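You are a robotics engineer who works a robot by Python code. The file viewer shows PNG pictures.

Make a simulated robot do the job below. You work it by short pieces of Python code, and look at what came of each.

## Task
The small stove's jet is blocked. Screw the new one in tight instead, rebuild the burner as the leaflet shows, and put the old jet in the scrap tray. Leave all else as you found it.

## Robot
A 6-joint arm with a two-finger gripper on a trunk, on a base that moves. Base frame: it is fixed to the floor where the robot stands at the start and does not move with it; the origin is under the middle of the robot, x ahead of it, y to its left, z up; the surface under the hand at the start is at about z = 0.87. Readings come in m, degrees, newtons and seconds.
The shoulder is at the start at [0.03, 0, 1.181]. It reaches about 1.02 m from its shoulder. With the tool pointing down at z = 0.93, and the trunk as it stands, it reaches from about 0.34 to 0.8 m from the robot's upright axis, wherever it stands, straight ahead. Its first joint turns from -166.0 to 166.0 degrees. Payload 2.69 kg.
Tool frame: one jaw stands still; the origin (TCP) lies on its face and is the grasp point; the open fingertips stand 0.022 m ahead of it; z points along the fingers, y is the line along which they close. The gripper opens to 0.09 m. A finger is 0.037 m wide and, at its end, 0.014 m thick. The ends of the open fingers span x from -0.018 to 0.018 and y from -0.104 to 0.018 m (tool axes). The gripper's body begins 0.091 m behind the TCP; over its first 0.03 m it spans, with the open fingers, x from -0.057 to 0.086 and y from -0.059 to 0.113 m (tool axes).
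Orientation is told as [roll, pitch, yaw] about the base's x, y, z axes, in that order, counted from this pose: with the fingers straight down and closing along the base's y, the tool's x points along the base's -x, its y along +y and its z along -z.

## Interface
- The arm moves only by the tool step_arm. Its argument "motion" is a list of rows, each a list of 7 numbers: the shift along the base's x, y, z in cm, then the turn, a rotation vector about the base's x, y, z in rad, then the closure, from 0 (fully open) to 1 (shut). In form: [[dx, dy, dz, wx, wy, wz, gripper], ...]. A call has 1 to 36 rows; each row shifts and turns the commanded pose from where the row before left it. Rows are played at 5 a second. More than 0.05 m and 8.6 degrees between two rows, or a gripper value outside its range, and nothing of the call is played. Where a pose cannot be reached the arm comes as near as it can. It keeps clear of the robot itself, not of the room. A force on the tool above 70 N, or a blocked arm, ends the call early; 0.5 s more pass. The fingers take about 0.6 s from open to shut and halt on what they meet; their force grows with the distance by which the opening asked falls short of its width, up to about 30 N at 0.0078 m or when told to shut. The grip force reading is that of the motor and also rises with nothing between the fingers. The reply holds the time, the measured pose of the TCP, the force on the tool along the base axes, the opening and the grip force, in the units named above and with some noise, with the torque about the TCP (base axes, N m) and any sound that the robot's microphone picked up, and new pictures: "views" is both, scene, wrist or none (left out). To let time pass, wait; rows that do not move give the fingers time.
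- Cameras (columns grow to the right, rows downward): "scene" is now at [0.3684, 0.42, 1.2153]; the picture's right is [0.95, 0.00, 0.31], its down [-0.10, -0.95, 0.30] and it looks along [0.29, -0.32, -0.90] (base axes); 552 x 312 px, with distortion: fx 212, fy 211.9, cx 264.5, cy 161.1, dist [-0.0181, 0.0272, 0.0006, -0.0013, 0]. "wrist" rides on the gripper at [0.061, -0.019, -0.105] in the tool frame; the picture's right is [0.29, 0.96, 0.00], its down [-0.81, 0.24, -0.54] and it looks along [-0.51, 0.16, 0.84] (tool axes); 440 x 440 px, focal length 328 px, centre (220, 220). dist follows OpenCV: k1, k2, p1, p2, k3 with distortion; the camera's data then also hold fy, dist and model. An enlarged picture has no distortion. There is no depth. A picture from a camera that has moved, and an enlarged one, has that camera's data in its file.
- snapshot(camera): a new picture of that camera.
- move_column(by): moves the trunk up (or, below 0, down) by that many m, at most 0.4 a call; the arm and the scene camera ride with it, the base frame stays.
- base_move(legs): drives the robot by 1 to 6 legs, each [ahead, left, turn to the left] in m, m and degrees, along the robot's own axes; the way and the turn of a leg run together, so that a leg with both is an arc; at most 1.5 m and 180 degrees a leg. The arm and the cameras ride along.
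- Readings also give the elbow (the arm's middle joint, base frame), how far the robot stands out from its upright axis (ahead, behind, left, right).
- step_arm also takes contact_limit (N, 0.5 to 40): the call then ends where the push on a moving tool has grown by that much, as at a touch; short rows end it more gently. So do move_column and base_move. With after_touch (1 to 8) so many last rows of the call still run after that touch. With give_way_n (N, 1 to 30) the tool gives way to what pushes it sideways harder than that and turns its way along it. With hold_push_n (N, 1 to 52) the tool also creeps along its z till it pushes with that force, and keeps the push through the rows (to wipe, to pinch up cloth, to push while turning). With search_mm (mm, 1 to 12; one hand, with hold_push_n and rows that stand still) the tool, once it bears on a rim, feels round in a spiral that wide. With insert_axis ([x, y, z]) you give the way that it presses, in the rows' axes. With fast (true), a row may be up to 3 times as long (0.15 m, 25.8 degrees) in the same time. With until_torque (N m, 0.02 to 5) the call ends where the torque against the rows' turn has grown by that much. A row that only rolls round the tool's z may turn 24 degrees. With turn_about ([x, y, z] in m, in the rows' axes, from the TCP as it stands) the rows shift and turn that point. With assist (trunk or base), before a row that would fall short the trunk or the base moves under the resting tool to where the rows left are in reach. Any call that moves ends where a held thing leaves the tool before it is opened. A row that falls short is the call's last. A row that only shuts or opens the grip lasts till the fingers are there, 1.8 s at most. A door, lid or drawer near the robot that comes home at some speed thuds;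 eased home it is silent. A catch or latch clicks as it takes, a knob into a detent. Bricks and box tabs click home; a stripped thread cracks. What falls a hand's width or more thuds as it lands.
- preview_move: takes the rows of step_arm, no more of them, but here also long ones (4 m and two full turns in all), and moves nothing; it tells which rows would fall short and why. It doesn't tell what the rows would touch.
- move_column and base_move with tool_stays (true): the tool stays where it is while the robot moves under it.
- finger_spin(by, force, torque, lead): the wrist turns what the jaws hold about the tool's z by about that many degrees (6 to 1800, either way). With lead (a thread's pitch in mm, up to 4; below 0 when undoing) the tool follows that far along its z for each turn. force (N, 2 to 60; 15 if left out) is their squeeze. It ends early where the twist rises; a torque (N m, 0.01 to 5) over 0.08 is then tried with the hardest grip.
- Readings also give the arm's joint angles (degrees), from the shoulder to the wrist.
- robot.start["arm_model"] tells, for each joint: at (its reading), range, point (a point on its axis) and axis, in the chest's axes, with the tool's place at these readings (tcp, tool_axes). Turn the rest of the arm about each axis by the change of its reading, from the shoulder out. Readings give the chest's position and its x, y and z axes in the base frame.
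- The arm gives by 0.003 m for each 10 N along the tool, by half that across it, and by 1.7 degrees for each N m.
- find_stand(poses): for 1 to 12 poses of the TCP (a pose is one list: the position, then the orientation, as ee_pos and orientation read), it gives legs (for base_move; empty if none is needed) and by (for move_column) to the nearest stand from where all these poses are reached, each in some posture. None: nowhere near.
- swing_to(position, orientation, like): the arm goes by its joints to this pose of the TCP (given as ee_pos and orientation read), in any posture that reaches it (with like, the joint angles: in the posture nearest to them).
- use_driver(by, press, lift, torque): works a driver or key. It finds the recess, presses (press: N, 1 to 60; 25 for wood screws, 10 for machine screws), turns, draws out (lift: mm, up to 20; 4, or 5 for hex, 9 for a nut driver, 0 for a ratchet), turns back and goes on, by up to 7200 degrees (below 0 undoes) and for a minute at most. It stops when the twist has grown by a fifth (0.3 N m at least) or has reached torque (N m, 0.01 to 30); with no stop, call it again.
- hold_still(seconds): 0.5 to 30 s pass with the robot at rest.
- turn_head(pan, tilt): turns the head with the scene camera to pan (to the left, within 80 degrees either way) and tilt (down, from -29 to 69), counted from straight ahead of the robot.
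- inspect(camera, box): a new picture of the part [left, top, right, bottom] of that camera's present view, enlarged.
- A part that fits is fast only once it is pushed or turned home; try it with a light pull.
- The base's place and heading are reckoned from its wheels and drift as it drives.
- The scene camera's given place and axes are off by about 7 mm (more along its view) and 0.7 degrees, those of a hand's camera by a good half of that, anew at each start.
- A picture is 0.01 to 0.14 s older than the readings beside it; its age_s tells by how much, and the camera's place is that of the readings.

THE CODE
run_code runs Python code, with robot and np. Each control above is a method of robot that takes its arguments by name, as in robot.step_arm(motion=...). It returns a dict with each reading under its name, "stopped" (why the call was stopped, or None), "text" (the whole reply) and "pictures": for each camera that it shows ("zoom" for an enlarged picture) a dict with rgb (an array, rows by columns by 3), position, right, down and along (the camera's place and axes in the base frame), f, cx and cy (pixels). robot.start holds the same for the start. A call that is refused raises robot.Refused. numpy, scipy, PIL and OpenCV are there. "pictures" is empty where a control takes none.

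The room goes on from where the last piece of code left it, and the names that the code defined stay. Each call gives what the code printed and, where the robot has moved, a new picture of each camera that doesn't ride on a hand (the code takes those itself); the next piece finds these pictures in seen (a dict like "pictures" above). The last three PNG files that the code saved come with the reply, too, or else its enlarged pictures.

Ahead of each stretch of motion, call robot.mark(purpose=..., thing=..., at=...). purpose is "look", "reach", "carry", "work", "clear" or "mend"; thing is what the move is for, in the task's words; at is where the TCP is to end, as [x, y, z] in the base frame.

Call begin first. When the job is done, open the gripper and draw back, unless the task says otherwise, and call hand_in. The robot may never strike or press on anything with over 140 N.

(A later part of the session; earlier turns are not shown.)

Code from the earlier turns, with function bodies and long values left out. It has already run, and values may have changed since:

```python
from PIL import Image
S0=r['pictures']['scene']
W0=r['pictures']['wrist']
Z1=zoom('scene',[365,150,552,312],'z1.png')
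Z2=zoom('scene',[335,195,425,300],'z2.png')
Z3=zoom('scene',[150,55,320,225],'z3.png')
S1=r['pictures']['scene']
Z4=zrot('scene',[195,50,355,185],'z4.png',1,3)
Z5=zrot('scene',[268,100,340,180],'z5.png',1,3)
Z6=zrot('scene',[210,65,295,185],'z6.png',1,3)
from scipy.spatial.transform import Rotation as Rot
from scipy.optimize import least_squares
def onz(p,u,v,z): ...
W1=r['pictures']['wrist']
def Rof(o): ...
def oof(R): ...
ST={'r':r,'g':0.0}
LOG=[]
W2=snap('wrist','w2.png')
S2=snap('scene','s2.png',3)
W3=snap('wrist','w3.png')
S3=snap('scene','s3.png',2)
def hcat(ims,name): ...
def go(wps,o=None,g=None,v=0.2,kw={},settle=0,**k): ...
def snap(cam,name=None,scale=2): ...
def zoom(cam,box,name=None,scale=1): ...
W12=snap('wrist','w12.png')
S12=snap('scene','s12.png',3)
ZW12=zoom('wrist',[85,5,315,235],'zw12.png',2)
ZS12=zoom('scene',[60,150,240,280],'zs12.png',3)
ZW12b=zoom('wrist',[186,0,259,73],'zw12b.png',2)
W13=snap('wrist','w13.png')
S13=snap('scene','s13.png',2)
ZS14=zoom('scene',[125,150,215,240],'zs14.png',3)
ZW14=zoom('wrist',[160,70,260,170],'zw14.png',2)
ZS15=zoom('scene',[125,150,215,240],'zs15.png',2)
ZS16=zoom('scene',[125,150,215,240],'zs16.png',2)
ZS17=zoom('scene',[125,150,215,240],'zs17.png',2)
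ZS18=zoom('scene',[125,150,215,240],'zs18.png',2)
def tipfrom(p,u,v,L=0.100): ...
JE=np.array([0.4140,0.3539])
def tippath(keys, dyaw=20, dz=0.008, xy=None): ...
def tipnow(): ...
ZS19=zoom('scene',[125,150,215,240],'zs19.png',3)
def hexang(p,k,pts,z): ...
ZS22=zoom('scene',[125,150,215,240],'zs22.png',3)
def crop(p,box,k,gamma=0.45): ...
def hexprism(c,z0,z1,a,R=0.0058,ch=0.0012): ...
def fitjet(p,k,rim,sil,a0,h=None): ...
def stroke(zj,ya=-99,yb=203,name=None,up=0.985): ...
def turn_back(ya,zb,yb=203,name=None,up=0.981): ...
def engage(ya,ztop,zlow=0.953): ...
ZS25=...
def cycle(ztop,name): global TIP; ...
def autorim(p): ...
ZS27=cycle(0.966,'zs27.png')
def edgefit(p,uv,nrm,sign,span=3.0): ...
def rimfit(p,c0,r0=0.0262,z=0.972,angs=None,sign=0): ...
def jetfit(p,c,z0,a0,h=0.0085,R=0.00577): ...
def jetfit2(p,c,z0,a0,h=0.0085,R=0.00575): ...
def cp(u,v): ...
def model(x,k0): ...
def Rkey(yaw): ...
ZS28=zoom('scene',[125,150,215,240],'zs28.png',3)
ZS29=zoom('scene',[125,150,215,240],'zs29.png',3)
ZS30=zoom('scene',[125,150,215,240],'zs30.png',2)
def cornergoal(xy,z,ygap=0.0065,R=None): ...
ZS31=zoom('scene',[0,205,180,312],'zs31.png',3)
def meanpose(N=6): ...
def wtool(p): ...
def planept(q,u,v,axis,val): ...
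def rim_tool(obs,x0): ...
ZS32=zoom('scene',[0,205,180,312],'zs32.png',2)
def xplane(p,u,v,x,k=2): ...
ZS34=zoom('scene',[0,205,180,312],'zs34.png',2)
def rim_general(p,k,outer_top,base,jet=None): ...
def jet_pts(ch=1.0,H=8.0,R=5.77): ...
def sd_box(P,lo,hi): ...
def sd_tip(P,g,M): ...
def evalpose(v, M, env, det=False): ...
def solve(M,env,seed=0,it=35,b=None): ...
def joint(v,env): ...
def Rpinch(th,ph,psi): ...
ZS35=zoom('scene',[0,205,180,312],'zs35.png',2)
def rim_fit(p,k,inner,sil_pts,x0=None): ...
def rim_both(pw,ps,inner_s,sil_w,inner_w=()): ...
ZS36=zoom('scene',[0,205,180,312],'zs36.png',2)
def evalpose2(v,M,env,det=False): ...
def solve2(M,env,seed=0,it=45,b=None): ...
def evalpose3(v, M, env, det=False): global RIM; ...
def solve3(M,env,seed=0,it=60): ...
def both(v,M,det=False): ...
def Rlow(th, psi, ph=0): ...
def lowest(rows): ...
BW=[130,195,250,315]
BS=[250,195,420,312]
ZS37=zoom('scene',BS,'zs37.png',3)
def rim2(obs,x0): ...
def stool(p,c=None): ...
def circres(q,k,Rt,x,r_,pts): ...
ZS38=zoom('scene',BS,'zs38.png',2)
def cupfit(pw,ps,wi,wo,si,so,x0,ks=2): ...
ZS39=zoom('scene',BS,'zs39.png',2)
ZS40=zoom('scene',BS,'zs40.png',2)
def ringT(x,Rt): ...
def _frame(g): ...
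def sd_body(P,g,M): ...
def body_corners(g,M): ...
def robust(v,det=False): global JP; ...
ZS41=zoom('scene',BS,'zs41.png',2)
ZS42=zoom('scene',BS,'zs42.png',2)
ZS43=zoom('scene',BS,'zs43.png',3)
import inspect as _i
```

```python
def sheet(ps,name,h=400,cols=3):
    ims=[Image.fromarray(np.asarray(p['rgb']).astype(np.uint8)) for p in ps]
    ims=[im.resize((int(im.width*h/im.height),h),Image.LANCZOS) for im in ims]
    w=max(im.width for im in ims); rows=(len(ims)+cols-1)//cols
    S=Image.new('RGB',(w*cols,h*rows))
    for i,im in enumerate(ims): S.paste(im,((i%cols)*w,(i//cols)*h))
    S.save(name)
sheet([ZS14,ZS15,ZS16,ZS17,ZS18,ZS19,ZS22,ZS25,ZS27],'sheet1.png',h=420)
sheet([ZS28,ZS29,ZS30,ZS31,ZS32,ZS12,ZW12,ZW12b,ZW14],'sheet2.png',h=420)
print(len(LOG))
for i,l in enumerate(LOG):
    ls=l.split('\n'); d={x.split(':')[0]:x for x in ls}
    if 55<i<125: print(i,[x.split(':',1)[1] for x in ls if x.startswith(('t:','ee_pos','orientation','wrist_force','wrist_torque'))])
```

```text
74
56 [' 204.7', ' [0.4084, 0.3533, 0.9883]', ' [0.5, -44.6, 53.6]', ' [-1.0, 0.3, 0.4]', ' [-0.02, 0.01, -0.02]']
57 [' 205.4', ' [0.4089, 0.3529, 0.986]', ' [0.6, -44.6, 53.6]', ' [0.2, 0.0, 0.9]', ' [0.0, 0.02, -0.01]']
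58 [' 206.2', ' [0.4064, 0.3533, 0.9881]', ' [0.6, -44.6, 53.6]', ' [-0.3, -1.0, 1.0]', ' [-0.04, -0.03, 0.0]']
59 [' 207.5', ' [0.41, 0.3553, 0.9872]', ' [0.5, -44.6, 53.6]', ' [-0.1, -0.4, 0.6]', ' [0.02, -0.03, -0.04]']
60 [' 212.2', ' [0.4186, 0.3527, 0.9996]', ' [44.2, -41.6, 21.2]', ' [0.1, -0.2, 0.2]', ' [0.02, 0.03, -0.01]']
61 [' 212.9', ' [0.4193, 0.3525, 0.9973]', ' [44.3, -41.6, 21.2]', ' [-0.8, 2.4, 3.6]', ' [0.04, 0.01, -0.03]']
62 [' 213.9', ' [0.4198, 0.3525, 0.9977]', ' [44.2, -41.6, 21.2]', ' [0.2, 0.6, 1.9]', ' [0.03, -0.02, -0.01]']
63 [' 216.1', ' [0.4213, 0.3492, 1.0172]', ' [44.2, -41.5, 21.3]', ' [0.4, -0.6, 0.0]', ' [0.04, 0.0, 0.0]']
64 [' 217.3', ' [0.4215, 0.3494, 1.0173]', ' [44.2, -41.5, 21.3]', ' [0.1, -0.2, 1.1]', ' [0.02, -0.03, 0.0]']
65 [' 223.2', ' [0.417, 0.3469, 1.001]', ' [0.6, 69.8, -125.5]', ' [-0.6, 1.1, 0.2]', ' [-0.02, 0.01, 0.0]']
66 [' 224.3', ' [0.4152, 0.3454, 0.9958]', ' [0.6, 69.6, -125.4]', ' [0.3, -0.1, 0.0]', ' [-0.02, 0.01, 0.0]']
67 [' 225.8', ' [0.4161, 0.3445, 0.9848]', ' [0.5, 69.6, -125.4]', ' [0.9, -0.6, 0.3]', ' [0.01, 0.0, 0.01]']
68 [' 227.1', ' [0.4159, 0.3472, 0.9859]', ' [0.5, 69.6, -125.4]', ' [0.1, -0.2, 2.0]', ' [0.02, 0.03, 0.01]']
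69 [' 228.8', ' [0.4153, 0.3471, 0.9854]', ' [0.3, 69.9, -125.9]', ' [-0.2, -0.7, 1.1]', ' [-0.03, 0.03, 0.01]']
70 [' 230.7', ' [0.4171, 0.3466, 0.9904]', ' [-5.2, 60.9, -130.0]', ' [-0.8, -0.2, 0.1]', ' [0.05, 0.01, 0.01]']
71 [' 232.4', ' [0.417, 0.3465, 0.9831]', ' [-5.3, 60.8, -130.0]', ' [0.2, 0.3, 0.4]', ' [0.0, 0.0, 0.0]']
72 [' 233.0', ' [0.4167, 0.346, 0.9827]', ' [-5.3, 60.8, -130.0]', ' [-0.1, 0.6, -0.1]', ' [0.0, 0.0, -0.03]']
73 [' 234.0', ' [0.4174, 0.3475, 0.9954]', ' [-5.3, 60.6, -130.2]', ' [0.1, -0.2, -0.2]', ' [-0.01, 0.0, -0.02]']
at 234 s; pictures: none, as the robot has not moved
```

```python
for i,l in enumerate(LOG[:56]):
    ls=l.split('\n')
    if i>12: print(i,[x.split(':',1)[1] for x in ls if x.startswith(('t:','ee_pos','orientation','wrist_force','wrist_torque'))])
sheet([ZS14,ZS15,ZS16,ZS17,ZS18,ZS19,ZS22,ZS25,ZS27],'sheet1.png',h=420)
Image.open('sheet1.png').save('sheet1b.png'); Image.open('sheet2.png').save('sheet2b.png')
```

```text
13 [' 26.8', ' [0.3075, 0.4267, 0.9721]', ' [-0.3, 0.0, -22.0]', ' [0.1, 1.1, -1.1]', ' [0.12, -0.01, 0.01]']
14 [' 27.9', ' [0.3073, 0.4262, 0.9721]', ' [-0.3, 0.1, -22.0]', ' [-1.2, -0.6, 1.6]', ' [0.02, -0.01, -0.02]']
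15 [' 32.5', ' [0.7572, 0.0539, 1.0349]', ' [0.4, -0.1, -69.0]', ' [0.2, -0.5, -0.3]', ' [-0.02, 0.01, 0.02]']
16 [' 33.9', ' [0.7539, 0.0539, 0.9834]', ' [0.2, 0.0, -66.8]', ' [0.3, 0.0, 0.2]', ' [0.01, -0.02, 0.02]']
17 [' 34.6', ' [0.7542, 0.0546, 0.9846]', ' [0.1, 0.0, -66.8]', ' [0.0, 0.1, -0.2]', ' [-0.04, -0.01, 0.05]']
18 [' 39.0', ' [0.421, 0.3567, 1.1006]', ' [0.2, 0.0, -66.4]', ' [-0.5, 0.2, -0.5]', ' [-0.03, 0.0, -0.01]']
19 [' 40.4', ' [0.4218, 0.357, 1.0729]', ' [0.2, 0.0, -66.4]', ' [-0.4, -0.1, -0.6]', ' [-0.01, -0.01, 0.02]']
20 [' 41.3', ' [0.4219, 0.3579, 1.0735]', ' [0.2, -0.1, -66.4]', ' [-0.2, 0.5, -0.1]', ' [0.0, 0.02, 0.01]']
21 [' 60.5', ' [0.4213, 0.3564, 1.0556]', ' [1.1, 1.7, -56.1]', ' [-0.1, 0.7, -0.4]', ' [-0.02, 0.08, 0.0]']
22 [' 63.5', ' [0.4175, 0.3624, 1.0559]', ' [0.2, -0.1, -31.7]', ' [0.1, -1.5, 0.7]', ' [-0.15, 0.02, -0.03]']
23 [' 115.7', ' [0.4111, 0.3483, 1.0671]', ' [1.9, 1.8, 176.6]', ' [0.2, -0.1, 0.1]', ' [-0.01, 0.0, 0.05]']
24 [' 120.0', ' [0.4223, 0.3523, 1.0839]', ' [0.0, -0.2, -115.2]', ' [-0.4, -1.1, 0.0]', ' [-0.01, 0.04, 0.06]']
25 [' 120.9', ' [0.4231, 0.3504, 1.0728]', ' [0.0, -0.3, -123.1]', ' [-0.1, 0.9, -1.2]', ' [-0.01, -0.02, 0.01]']
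26 [' 122.6', ' [0.423, 0.3497, 1.0554]', ' [-0.1, -0.2, -123.0]', ' [-0.5, 0.8, -1.7]', ' [0.06, 0.05, 0.02]']
27 [' 127.9', ' [0.4172, 0.3467, 1.0571]', ' [0.3, 0.5, -157.2]', ' [2.2, -2.3, 0.9]', ' [-0.18, -0.16, -0.04]']
28 [' 132.3', ' [0.4205, 0.354, 1.0825]', ' [0.1, 0.1, -99.9]', ' [-0.4, -1.0, -1.0]', ' [0.02, -0.02, 0.0]']
29 [' 133.0', ' [0.4209, 0.3524, 1.0734]', ' [0.3, -0.1, -99.3]', ' [0.5, 0.2, -0.8]', ' [-0.02, -0.04, 0.03]']
30 [' 134.4', ' [0.4202, 0.3513, 1.0634]', ' [0.3, -0.1, -99.3]', ' [1.3, 0.1, -1.1]', ' [-0.03, -0.04, 0.02]']
31 [' 135.4', ' [0.4207, 0.3518, 1.0633]', ' [0.3, -0.2, -99.3]', ' [-0.6, -0.2, 0.2]', ' [-0.12, 0.03, 0.0]']
32 [' 136.9', ' [0.4216, 0.3526, 1.057]', ' [0.2, 0.3, -92.1]', ' [-0.8, -0.3, -1.9]', ' [-0.07, 0.07, -0.02]']
33 [' 141.6', ' [0.4171, 0.3455, 1.0592]', ' [-0.2, -0.4, -157.3]', ' [0.5, 1.3, -0.5]', ' [0.01, 0.01, 0.0]']
34 [' 145.6', ' [0.4227, 0.351, 1.0826]', ' [-0.3, 0.1, -96.9]', ' [-0.3, -0.2, -0.4]', ' [-0.03, 0.0, 0.0]']
35 [' 146.3', ' [0.4235, 0.3517, 1.0711]', ' [-0.3, -0.2, -96.3]', ' [-0.1, 0.7, -0.9]', ' [-0.01, -0.02, -0.01]']
36 [' 148.1', ' [0.4242, 0.3517, 1.0559]', ' [-0.4, 0.0, -96.4]', ' [-0.7, 0.5, -0.8]', ' [0.08, 0.1, -0.01]']
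37 [' 152.6', ' [0.4158, 0.3451, 1.0579]', ' [0.4, 0.0, -156.8]', ' [0.3, 1.3, -2.1]', ' [0.11, -0.13, -0.03]']
38 [' 156.7', ' [0.4225, 0.3511, 1.0813]', ' [0.1, -0.2, -96.7]', ' [-0.8, 0.6, -0.9]', ' [0.04, 0.0, -0.01]']
39 [' 157.5', ' [0.4222, 0.3523, 1.0708]', ' [0.5, -0.3, -98.5]', ' [0.3, 0.5, -1.3]', ' [-0.02, -0.01, -0.01]']
40 [' 159.2', ' [0.4219, 0.352, 1.0561]', ' [0.5, -0.5, -99.0]', ' [0.8, -1.0, -0.7]', ' [-0.04, -0.12, 0.01]']
41 [' 163.5', ' [0.4163, 0.3443, 1.0584]', ' [-0.2, 0.6, -156.8]', ' [0.5, 1.8, 0.0]', ' [0.07, -0.12, 0.0]']
42 [' 167.7', ' [0.4209, 0.3498, 1.0866]', ' [-0.3, 0.2, -97.5]', ' [0.1, 0.4, -0.9]', ' [0.02, 0.02, 0.01]']
43 [' 168.4', ' [0.4209, 0.3509, 1.072]', ' [-0.3, 0.1, -98.4]', ' [-0.6, 0.1, -1.4]', ' [0.0, -0.01, -0.02]']
44 [' 170.1', ' [0.4228, 0.35, 1.0564]', ' [-0.1, 0.3, -98.9]', ' [1.2, 0.7, -0.6]', ' [0.0, -0.05, 0.0]']
45 [' 174.5', ' [0.4159, 0.3456, 1.0598]', ' [0.0, 0.3, -156.7]', ' [1.0, -0.5, -1.2]', ' [-0.02, -0.17, -0.04]']
46 [' 178.6', ' [0.4206, 0.3504, 1.0853]', ' [0.0, 0.3, -97.6]', ' [0.4, 0.6, -0.1]', ' [0.02, -0.02, -0.01]']
47 [' 182.7', ' [0.7536, 0.0521, 1.0331]', ' [-0.3, -2.4, -66.3]', ' [0.6, 0.1, -1.6]', ' [0.04, -0.02, -0.02]']
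48 [' 183.6', ' [0.753, 0.0562, 1.0232]', ' [-0.3, -2.4, -66.3]', ' [-0.3, 0.4, -1.1]', ' [-0.05, 0.0, 0.02]']
49 [' 184.9', ' [0.7562, 0.0558, 1.0146]', ' [0.0, -2.5, -66.4]', ' [0.5, 0.3, 1.6]', ' [0.01, -0.04, 0.02]']
50 [' 186.5', ' [0.7535, 0.0541, 1.0159]', ' [0.0, -2.5, -66.4]', ' [-0.3, 0.6, 1.1]', ' [0.02, -0.01, 0.01]']
51 [' 187.0', ' [0.7523, 0.055, 1.0151]', ' [-0.1, -2.4, -66.3]', ' [0.3, -0.2, -1.5]', ' [0.01, 0.01, -0.03]']
52 [' 193.5', ' [0.754, 0.0553, 0.9831]', ' [-1.1, -2.6, -66.1]', ' [-0.3, 0.6, 0.6]', ' [0.05, -0.06, -0.03]']
53 [' 194.0', ' [0.755, 0.056, 0.9835]', ' [-1.1, -2.5, -66.2]', ' [-0.5, 0.3, -0.4]', ' [0.01, 0.01, -0.03]']
54 [' 201.1', ' [0.4096, 0.3569, 1.0141]', ' [-0.1, -44.8, 54.1]', ' [0.5, 0.4, 0.2]', ' [0.03, -0.01, -0.02]']
55 [' 201.8', ' [0.4085, 0.3528, 1.0069]', ' [-0.1, -44.7, 54.0]', ' [-0.3, -0.8, 0.0]', ' [-0.01, 0.01, 0.01]']
at 234 s; pictures: none, as the robot has not moved
```

```python
sheet([ZS14,ZS15,ZS16,ZS17,ZS18,ZS19],'sheet1.png',h=300)
sheet([ZS28,ZS29,ZS30,ZS12,ZW12,ZW12b],'sheet2.png',h=300)
import os; print(os.getcwd(), Image.open('sheet1.png').size)
```

```text
/workdir/runs/start0 (1575, 600)
at 234 s; pictures: sheet1.png, sheet2.png
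```

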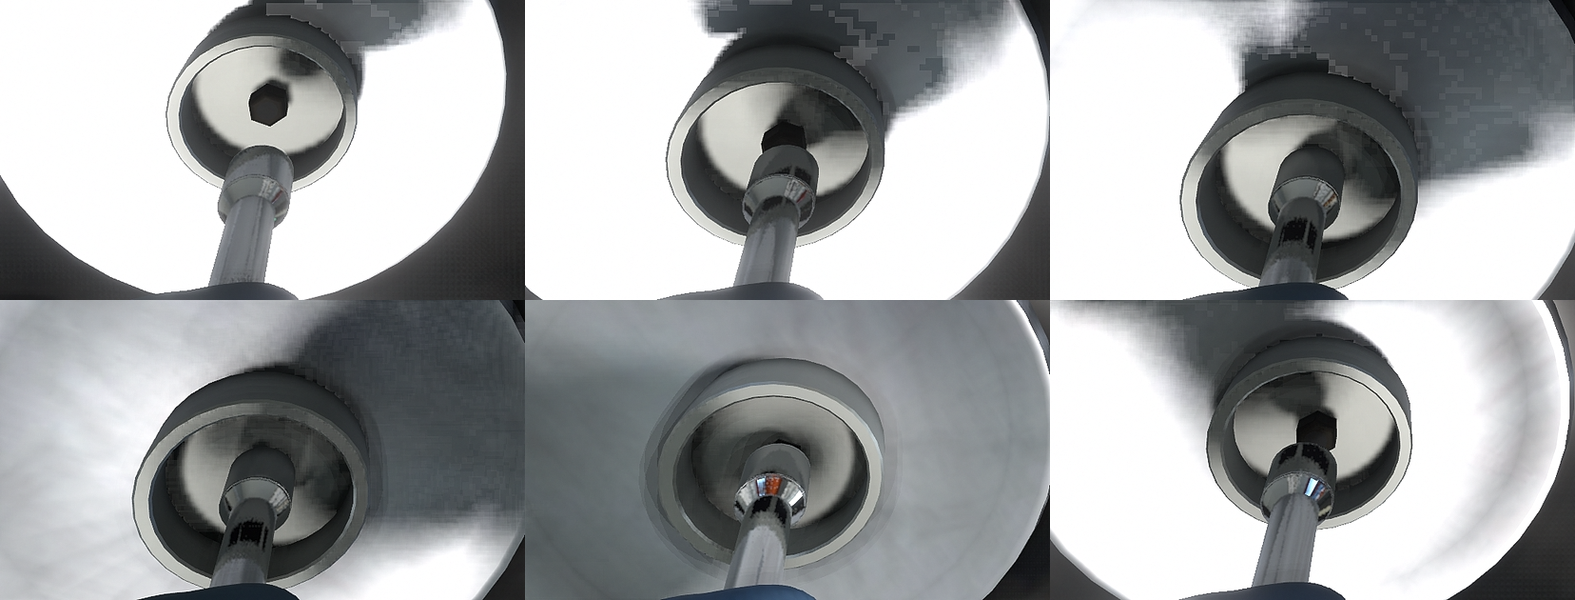

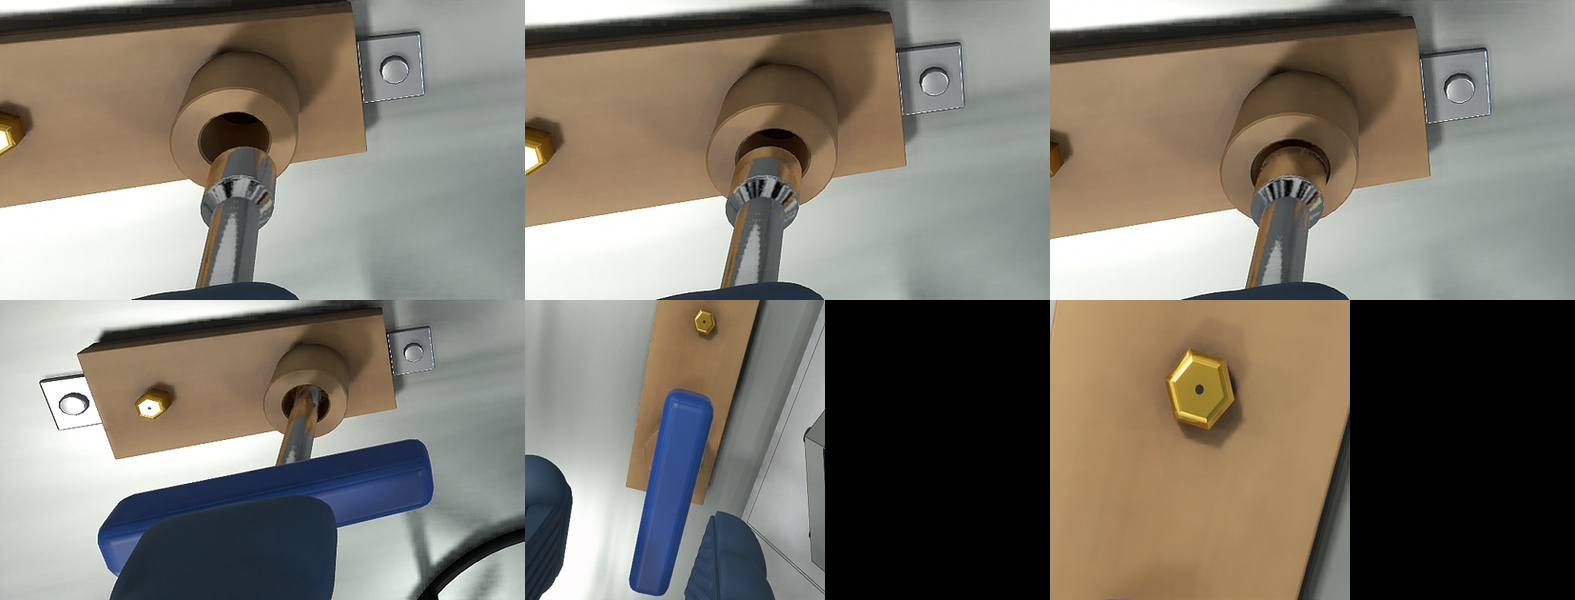

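```python
import pprint
pprint.pprint(robot.start['arm_model'],width=170)
print(LOG[-1])
print([k for k in ST['r'].keys()])
```

```text
{'at': [-47.76, 12.11, 0.0, 112.75, -0.02, 55.1, 47.77],
 'axis': [[0.0017, 0.0015, -1.0],
          [-0.7403, 0.6722, -0.0003],
          [0.0, 0.0, 0.0],
          [-0.7403, 0.6722, -0.0003],
          [0.5526, 0.6084, -0.5696],
          [-0.7405, 0.6721, -0.0006],
          [0.0025, 0.0018, -1.0]],
 'point': [[0.0283, -0.0015, -0.1724],
           [0.028, -0.0017, 0.0007],
           [0.0449, 0.017, 0.1197],
           [0.1105, 0.0893, 0.3893],
           [0.1918, 0.1789, 0.3535],
           [0.3325, 0.3338, 0.2085],
           [0.3327, 0.3339, 0.1385]],
 'range': [[-164.0, 164.0], [-84.0, 118.0], [0.0, 0.0], [2.0, 147.0], [-164.0, 164.0], [-115.0, 115.0], [-172.0, 172.0]],
 'slides': [False, False, False, False, False, False, False],
 'tcp': [0.3331, 0.3342, -0.0295],
 'tool_axes': [[-1.0, -0.0001, -0.0025], [-0.0001, 1.0, 0.0018], [0.0025, 0.0018, -1.0]]}
t: 234.0
ee_pos: [0.4174, 0.3475, 0.9954]
orientation: [-5.3, 60.6, -130.2]
wrist_force: [0.1, -0.2, -0.2]
wrist_torque: [-0.01, 0.0, -0.02]
finger_gap: 0.0002
finger_force: 21.7
joint angles: [-33.0, 36.0, 0.0, 142.5, 156.8, 59.5, 3.6]
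elbow: [0.2552, 0.1486, 1.486]
joints allow a turn about the tool's z of: [160.0, -170.0]
trunk travel left (down, up): [-0.25, 0.29]
robot x, y, heading: [0.0003, -0.0028, -0.2]
stands out: [0.483, 0.27, 0.369, 0.27]
chest position: [0.0025, 0.001, 1.1799]
chest axes: [[1.0, 0.0, -0.0023], [0.0, 1.0, -0.0013], [0.0023, 0.0013, 1.0]]
head pan, tilt: [5.0, 19.9]
['stopped', 'text', 't', 'ee_pos', 'orientation', 'wrist_force', 'wrist_torque', 'finger_gap', 'finger_force', 'joint angles', 'elbow', "joints allow a turn about the tool's z of", 'trunk travel left (down, up)', 'robot x, y, heading', 'stands out', 'chest position', 'chest axes', 'head pan, tilt', 'pictures']
at 234 s; pictures: none, as the robot has not moved
```

```python
AM=robot.start['arm_model']; AT=np.array(AM['at']); AX=np.array(AM['axis'],float); APT=np.array(AM['point'],float); RNG=np.array(AM['range'])
IDX=[0,1,3,4,5,6]
def fk(q,chest=None,allpts=False):
    chest=np.array(ST['r']['chest position']) if chest is None else chest
    R=np.eye(3); t=np.zeros(3); P=[]
    for i in IDX:
        a=AX[i]/np.linalg.norm(AX[i]); P.append(R@APT[i]+t+chest)
        Ri=Rot.from_rotvec(a*np.radians(q[i]-AT[i])).as_matrix(); ti=APT[i]-Ri@APT[i]
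        t=R@ti+t; R=R@Ri
    p=R@np.array(AM['tcp'])+t+chest; Rt_=R@np.array(AM['tool_axes']).T
    return (p,Rt_,P) if allpts else (p,Rt_)
def ik(p,R,q0,chest=None):
    def f(x):
        q=np.zeros(7); q[IDX]=x; pp,RR=fk(q,chest)
        return np.r_[(pp-p)*100,Rot.from_matrix(RR@R.T).as_rotvec()*20]
    s=least_squares(f,np.array(q0,float)[IDX]); q=np.zeros(7); q[IDX]=s.x
    return q,np.linalg.norm(s.fun)
def margin(q): return np.minimum(q-RNG[:,0],RNG[:,1]-q)[IDX].min()
p_,R_=fk(np.array(ST['r']['joint angles'])); print(p_,oof(R_))
TK=np.array([-0.0013,-0.0089,0.0975])
def Rtilt(psi,al,low):
    # key tip points along heading psi, tilt al from straight down; low = tool side that goes under
    yaw={'-y':psi-90+180,'+y':psi-90,'-x':psi+180,'+x':psi}[low]
    s=np.array([np.cos(np.radians(psi)),np.sin(np.radians(psi)),0]); ax=np.cross([0,0,-1.],s)
    return Rot.from_rotvec(ax*np.radians(al)).as_matrix()@Rof([0,0,yaw])
for low in ['-y','-x']:
    print(low,np.round(Rtilt(0,90,low),2).T.tolist())
```

```text
[0.4156 0.3459 0.9977] [  -5.1901   60.8869 -130.086 ]
-y [[-0.0, -1.0, -0.0], [-0.0, 0.0, -1.0], [1.0, 0.0, -0.0]]
-x [[0.0, -0.0, 1.0], [-0.0, -1.0, -0.0], [1.0, 0.0, -0.0]]
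at 234 s; pictures: none, as the robot has not moved
```

```python
def Rtilt(psi,al,low):
    yaw={'-y':psi-90,'+y':psi+90,'-x':psi+180,'+x':psi}[low]
    s=np.array([np.cos(np.radians(psi)),np.sin(np.radians(psi)),0]); ax=np.cross([0,0,-1.],s)
    return Rot.from_rotvec(ax*np.radians(al)).as_matrix()@Rof([0,0,yaw])
def wrap(a): return (a+180)%360-180
def scan(xy,z,psi,low,als=(0,20,40,60,75,90),chest=None):
    yaw={'-y':psi-90,'+y':psi+90,'-x':psi+180,'+x':psi}[low]
    az=np.degrees(np.arctan2(xy[1],xy[0]-0.03))
    q=np.array([-az,15,0,100,0,60,wrap(az-yaw)]); out=[]
    for al in np.arange(0,max(als)+1,5):
        R=Rtilt(psi,al,low); q,e=ik(np.r_[xy,z]-R@TK,R,q,chest)
        if al in als: out.append((al,q.copy(),e))
    return out
np.set_printoptions(linewidth=200,suppress=True)
for low in ['-y','-x']:
    for psi in [-70,-45,-20,0,24,45,70,90,110,130,150]:
        o=scan(JE,0.968,psi,low)
        print(low,psi,[ (int(al),int(margin(q))) if e<0.01 else (int(al),'X') for al,q,e in o], o[0][1].round(), o[4][1].round(), o[5][1].round())
```

```text
-y -70 [(0, 13), (20, 35), (40, 34), (60, 15), (75, 2), (90, -10)] [ -42.   27.    0.  106.    0.   48. -158.] [ -67.   72.    0.   58.  -45.  113. -125.] [ -68.   84.    0.   45.  -55.  125. -129.]
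-y -45 [(0, -4), (20, -33), (40, -53), (60, -65), (75, -69), (90, -72)] [-42.  27.   0. 105.   0.  48. 177.] [-75.  59.   0.  88. -57.  92. 242.] [-76.  70.   0.  81. -62. 104. 244.]
-y -20 [(0, 20), (20, -14), (40, -50), (60, -72), (75, -82), (90, -88)] [-42.  27.   0. 104.   0.  48. 152.] [-80.  50.   0. 115. -76.  78. 254.] [-82.  62.   0. 109. -78.  92. 261.]
-y 0 [(0, 39), (20, 4), (40, -52), (60, -84), (75, -97), (90, -105)] [-42.  28.   0. 104.   0.  49. 132.] [ -80.   46.    0.  134. -100.   75.  269.] [-82.  59.   0. 128. -98.  91. 278.]
-y 24 [(0, 43), (20, 22), (40, -67), (60, -98), (75, -110), (90, -120)] [-43.  28.   0. 104.   0.  49. 109.] [ -68.   47.    0.  152. -137.   88.  283.] [ -71.   64.    0.  145. -129.  110.  292.]
-y 45 [(0, 43), (20, 21), (40, 3), (60, -9), (75, -10), (90, -13)] [-43.  28.   0. 104.   0.  49.  88.] [ -40.   49.    0.  157.   -5. -101.   88.] [ -39.   69.    0.  150.   -8. -129.   85.]
-y 70 [(0, 43), (20, 24), (40, 8), (60, 0), (75, 0), (90, 6)] [-43.  28.   0. 104.   0.  49.  63.] [ -11.   45.    0.  147.  123.   81. -100.] [  -8.   62.    0.  141.  117.  100. -110.]
-y 90 [(0, 42), (20, 28), (40, 18), (60, 14), (75, 16), (90, 22)] [-44.  27.   0. 104.   0.  48.  44.] [ -5.  46.   0. 130.  94.  75. -86.] [ -3.  59.   0. 125.  93.  90. -94.]
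-y 110 [(0, 42), (20, 34), (40, 31), (60, 32), (75, 34), (90, 21)] [-44.  27.   0. 105.   0.  48.  24.] [ -6.  51.   0. 111.  72.  80. -72.] [ -4.  63.   0. 105.  75.  93. -78.]
-y 130 [(0, 41), (20, 41), (40, 45), (60, 34), (75, 23), (90, 10)] [-44.  27.   0. 105.   0.  48.   4.] [-10.  59.   0.  89.  57.  92. -62.] [ -9.  69.   0.  82.  62. 104. -65.]
-y 150 [(0, 40), (20, 48), (40, 37), (60, 20), (75, 7), (90, -4)] [-44.  26.   0. 106.   0.  48. -16.] [-16.  68.   0.  66.  47. 108. -57.] [-15.  80.   0.  55.  55. 120. -55.]
-x -70 [(0, 39), (20, 50), (40, 34), (60, 16), (75, 2), (90, -9)] [-43.  26.   0. 107.   0.  47. -67.] [-68.  72.   0.  59. -44. 112. -33.] [-69.  84.   0.  47. -53. 124. -37.]
-x -45 [(0, 39), (20, 40), (40, 44), (60, 35), (75, 23), (90, 11)] [-43.  26.   0. 107.   0.  47. -92.] [-76.  59.   0.  90. -56.  92. -27.] [-77.  70.   0.  83. -61. 104. -24.]
-x -20 [(0, 40), (20, 31), (40, 26), (60, 27), (75, 30), (90, 23)] [ -42.   26.    0.  107.    0.   47. -118.] [-81.  50.   0. 116. -76.  78. -14.] [-82.  62.   0. 110. -78.  91.  -7.]
-x 0 [(0, 33), (20, 25), (40, 14), (60, 10), (75, 11), (90, 17)] [ -42.   26.    0.  106.    0.   48. -138.] [ -80.   47.    0.  135. -100.   75.    2.] [-82.  61.   0. 129. -98.  91.  10.]
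-x 24 [(0, 9), (20, 21), (40, 4), (60, -5), (75, -5), (90, 1)] [ -42.   27.    0.  106.    0.   48. -162.] [ -67.   49.    0.  152. -139.   91.   14.] [ -69.   66.    0.  145. -130.  112.   23.]
-x 45 [(0, -4), (20, 0), (40, -5), (60, -9), (75, -9), (90, -13)] [-42.  27.   0. 105.   0.  48. 177.] [-37.  51.   0. 157. 172. 102.  -4.] [-36.  70.   0. 149. 169. 128.  -7.]
-x 70 [(0, 20), (20, 23), (40, 9), (60, 1), (75, 1), (90, 8)] [-42.  27.   0. 104.   0.  48. 152.] [-10.  47.   0. 145. 122.  81. -10.] [ -7.  63.   0. 139. 116. 100. -19.]
-x 90 [(0, 39), (20, 29), (40, 19), (60, 16), (75, 18), (90, 24)] [-42.  28.   0. 104.   0.  49. 132.] [ -4.  47.   0. 128.  93.  75.   5.] [ -3.  61.   0. 122.  93.  90.  -3.]
-x 110 [(0, 43), (20, 36), (40, 33), (60, 34), (75, 34), (90, 21)] [-43.  28.   0. 104.   0.  49. 113.] [ -6.  52.   0. 108.  72.  80.  19.] [ -5.  64.   0. 102.  75.  93.  13.]
-x 130 [(0, 43), (20, 43), (40, 47), (60, 34), (75, 22), (90, 10)] [-43.  28.   0. 104.   0.  49.  93.] [-11.  60.   0.  87.  57.  92.  28.] [-10.  71.   0.  80.  63. 104.  26.]
-x 150 [(0, 43), (20, 51), (40, 36), (60, 19), (75, 6), (90, -5)] [-43.  28.   0. 104.   0.  49.  73.] [-17.  70.   0.  62.  48. 108.  34.] [-16.  82.   0.  52.  56. 120.  37.]
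at 234 s; pictures: none, as the robot has not moved
```

```python
sheet([S0,S1,S2,S3,S12,S13],'sheet1.png',h=380,cols=2)
sheet([W0,W1,W2,W3,W12,W13],'sheet2.png',h=480,cols=3)
```

```text
at 234 s; pictures: sheet1.png, sheet2.png
```

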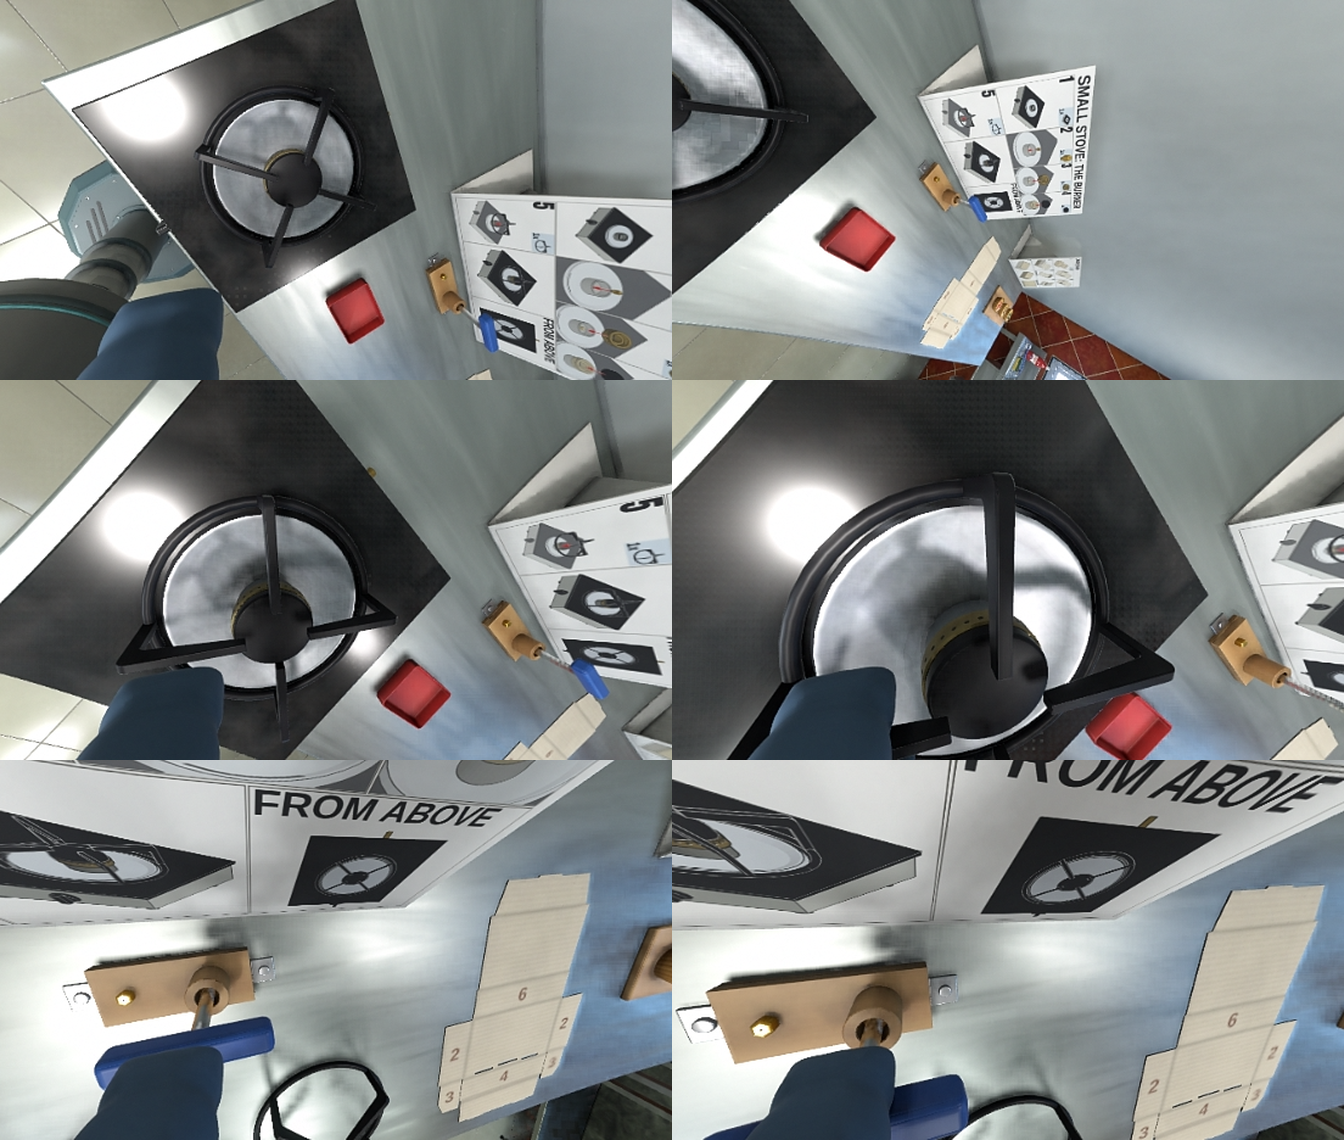

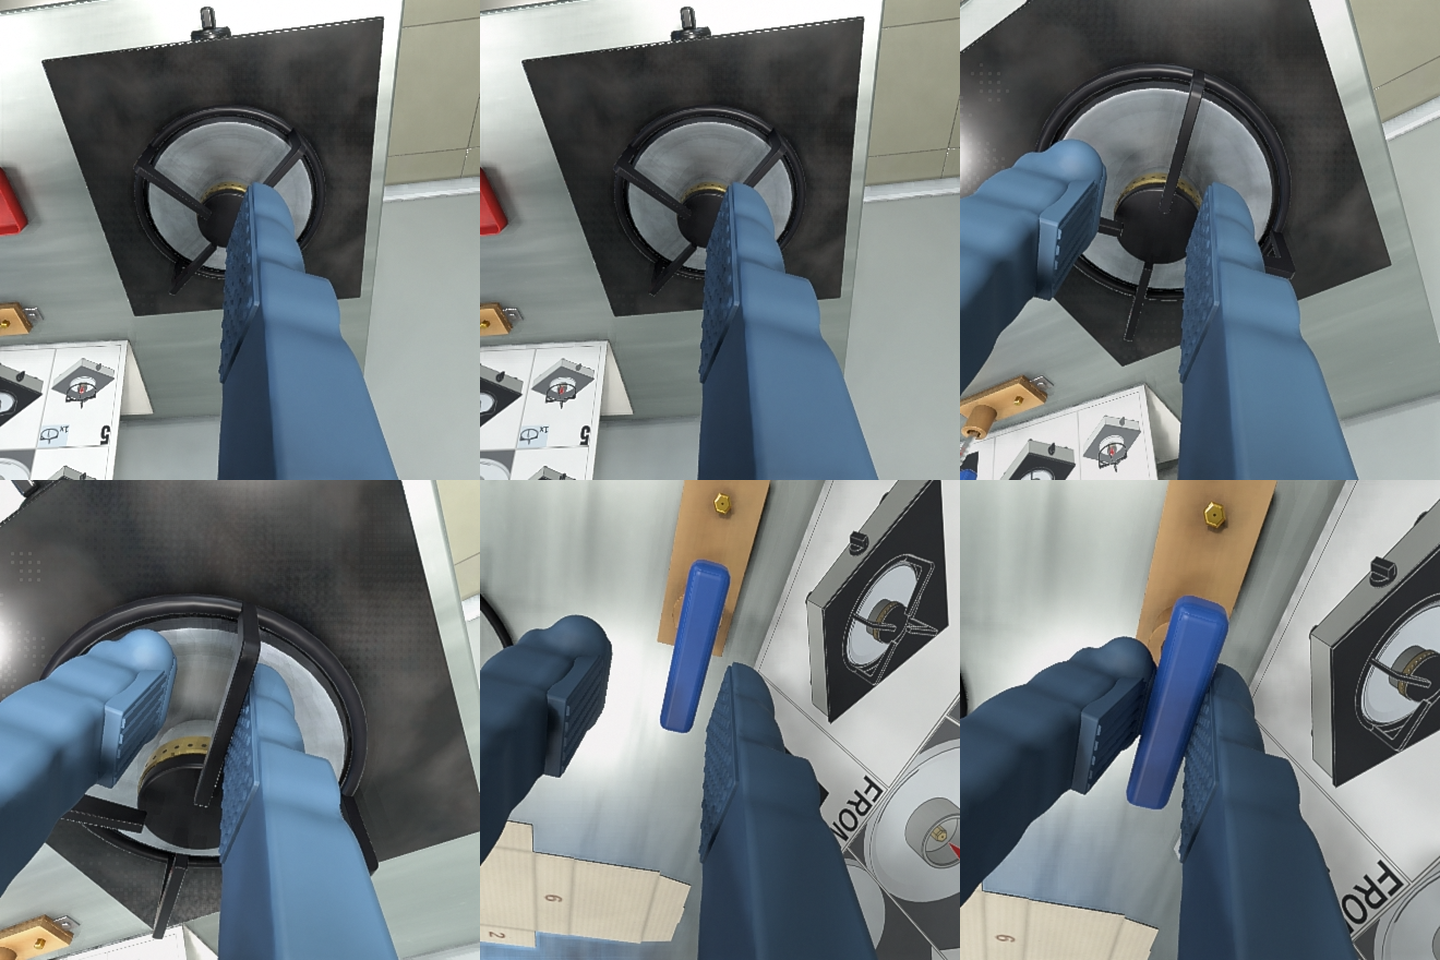

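```python
k=440/480
SC=np.array([onz(W0,u*k,v*k,0.951) for u,v in [(43,60),(383,17),(360,296),(133,315)]]); print(SC.round(3))
e1=np.array([np.cos(np.radians(24)),np.sin(np.radians(24))]); e2=np.array([-e1[1],e1[0]])
print([( round((c[:2]-JE)@e1,3), round((c[:2]-JE)@e2,3)) for c in SC])
sheet([Z1,Z2,Z3,Z4,Z5,Z6],'sheet1.png',h=430,cols=2)
```

```text
[[0.346 0.186 0.951]
 [0.247 0.419 0.951]
 [0.49  0.524 0.951]
 [0.591 0.286 0.951]]
[(np.float64(-0.131), np.float64(-0.126)), (np.float64(-0.126), np.float64(0.127)), (np.float64(0.139), np.float64(0.124)), (np.float64(0.135), np.float64(-0.134))]
at 234 s; pictures: sheet1.png
```

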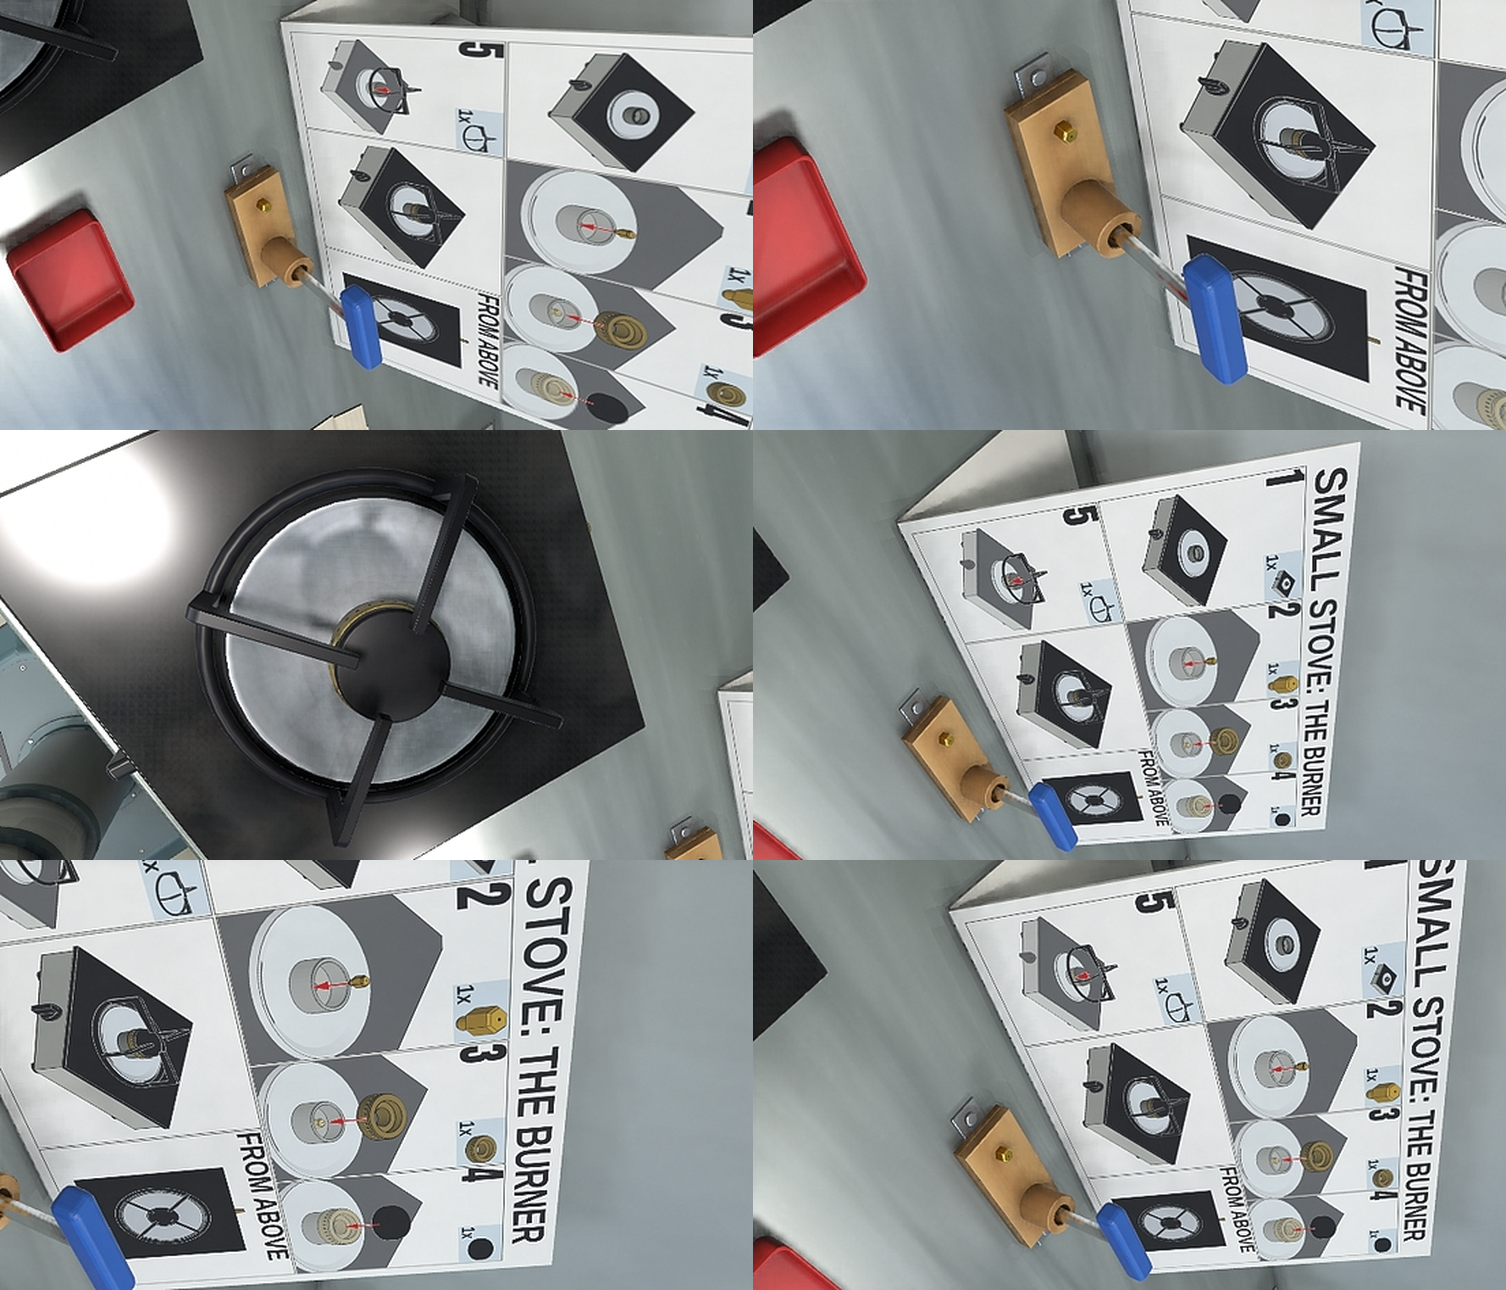

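```python
print(Z5['rgb'].shape)
k=Z5['rgb'].shape[0]/430
b1=[int(v*k) for v in (440,985-860,520,1050-860)]; b2=[int(v*k) for v in (280,950-860,385,1025-860)]
hcat([crop(Z5,b1,12,0.8),crop(Z5,b2,10,0.8)],'icon.png')
```

```text
(315, 552, 3)
at 234 s; pictures: icon.png
```

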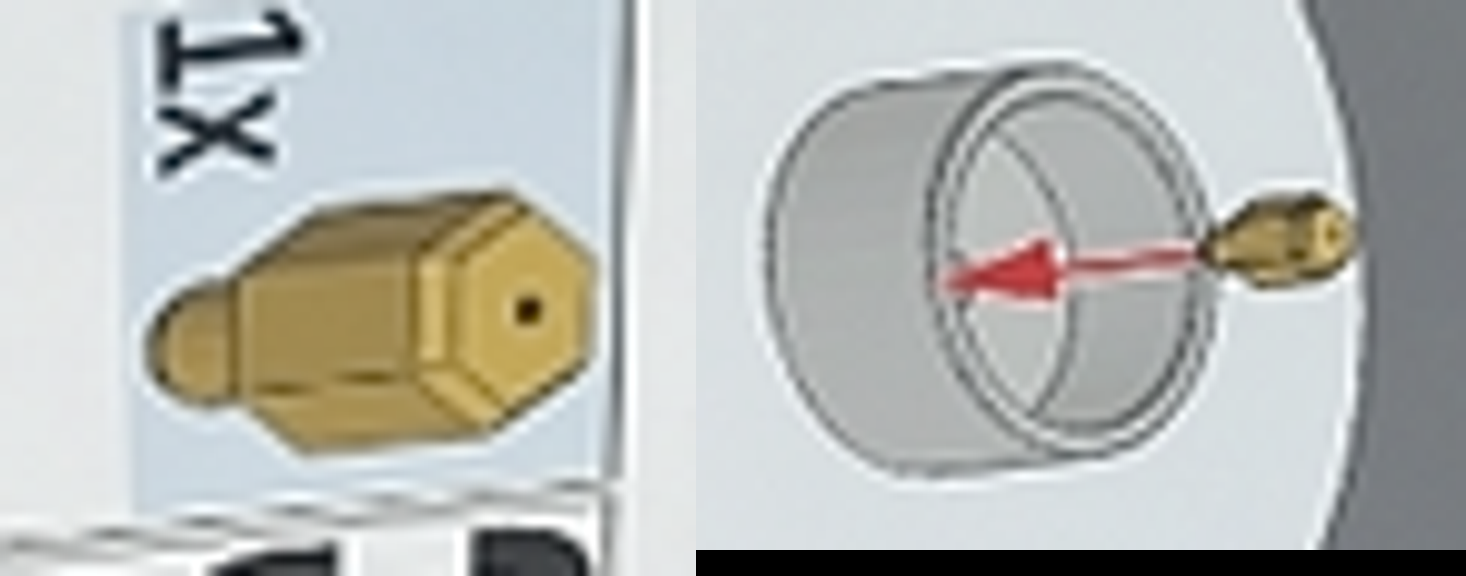

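```python
def gam(p,g=0.5):
    q=dict(p); q['rgb']=(255*(np.asarray(p['rgb']).astype(float)/255)**g).astype(np.uint8); return q
sheet([gam(p) for p in [ZS31,ZS32,ZS34,ZS35,ZS36,ZS37]],'sheet1.png',h=430,cols=2)
sheet([gam(p) for p in [ZS38,ZS39,ZS40,ZS41,ZS42,ZS43]],'sheet2.png',h=430,cols=2)
```

```text
at 234 s; pictures: sheet1.png, sheet2.png
```

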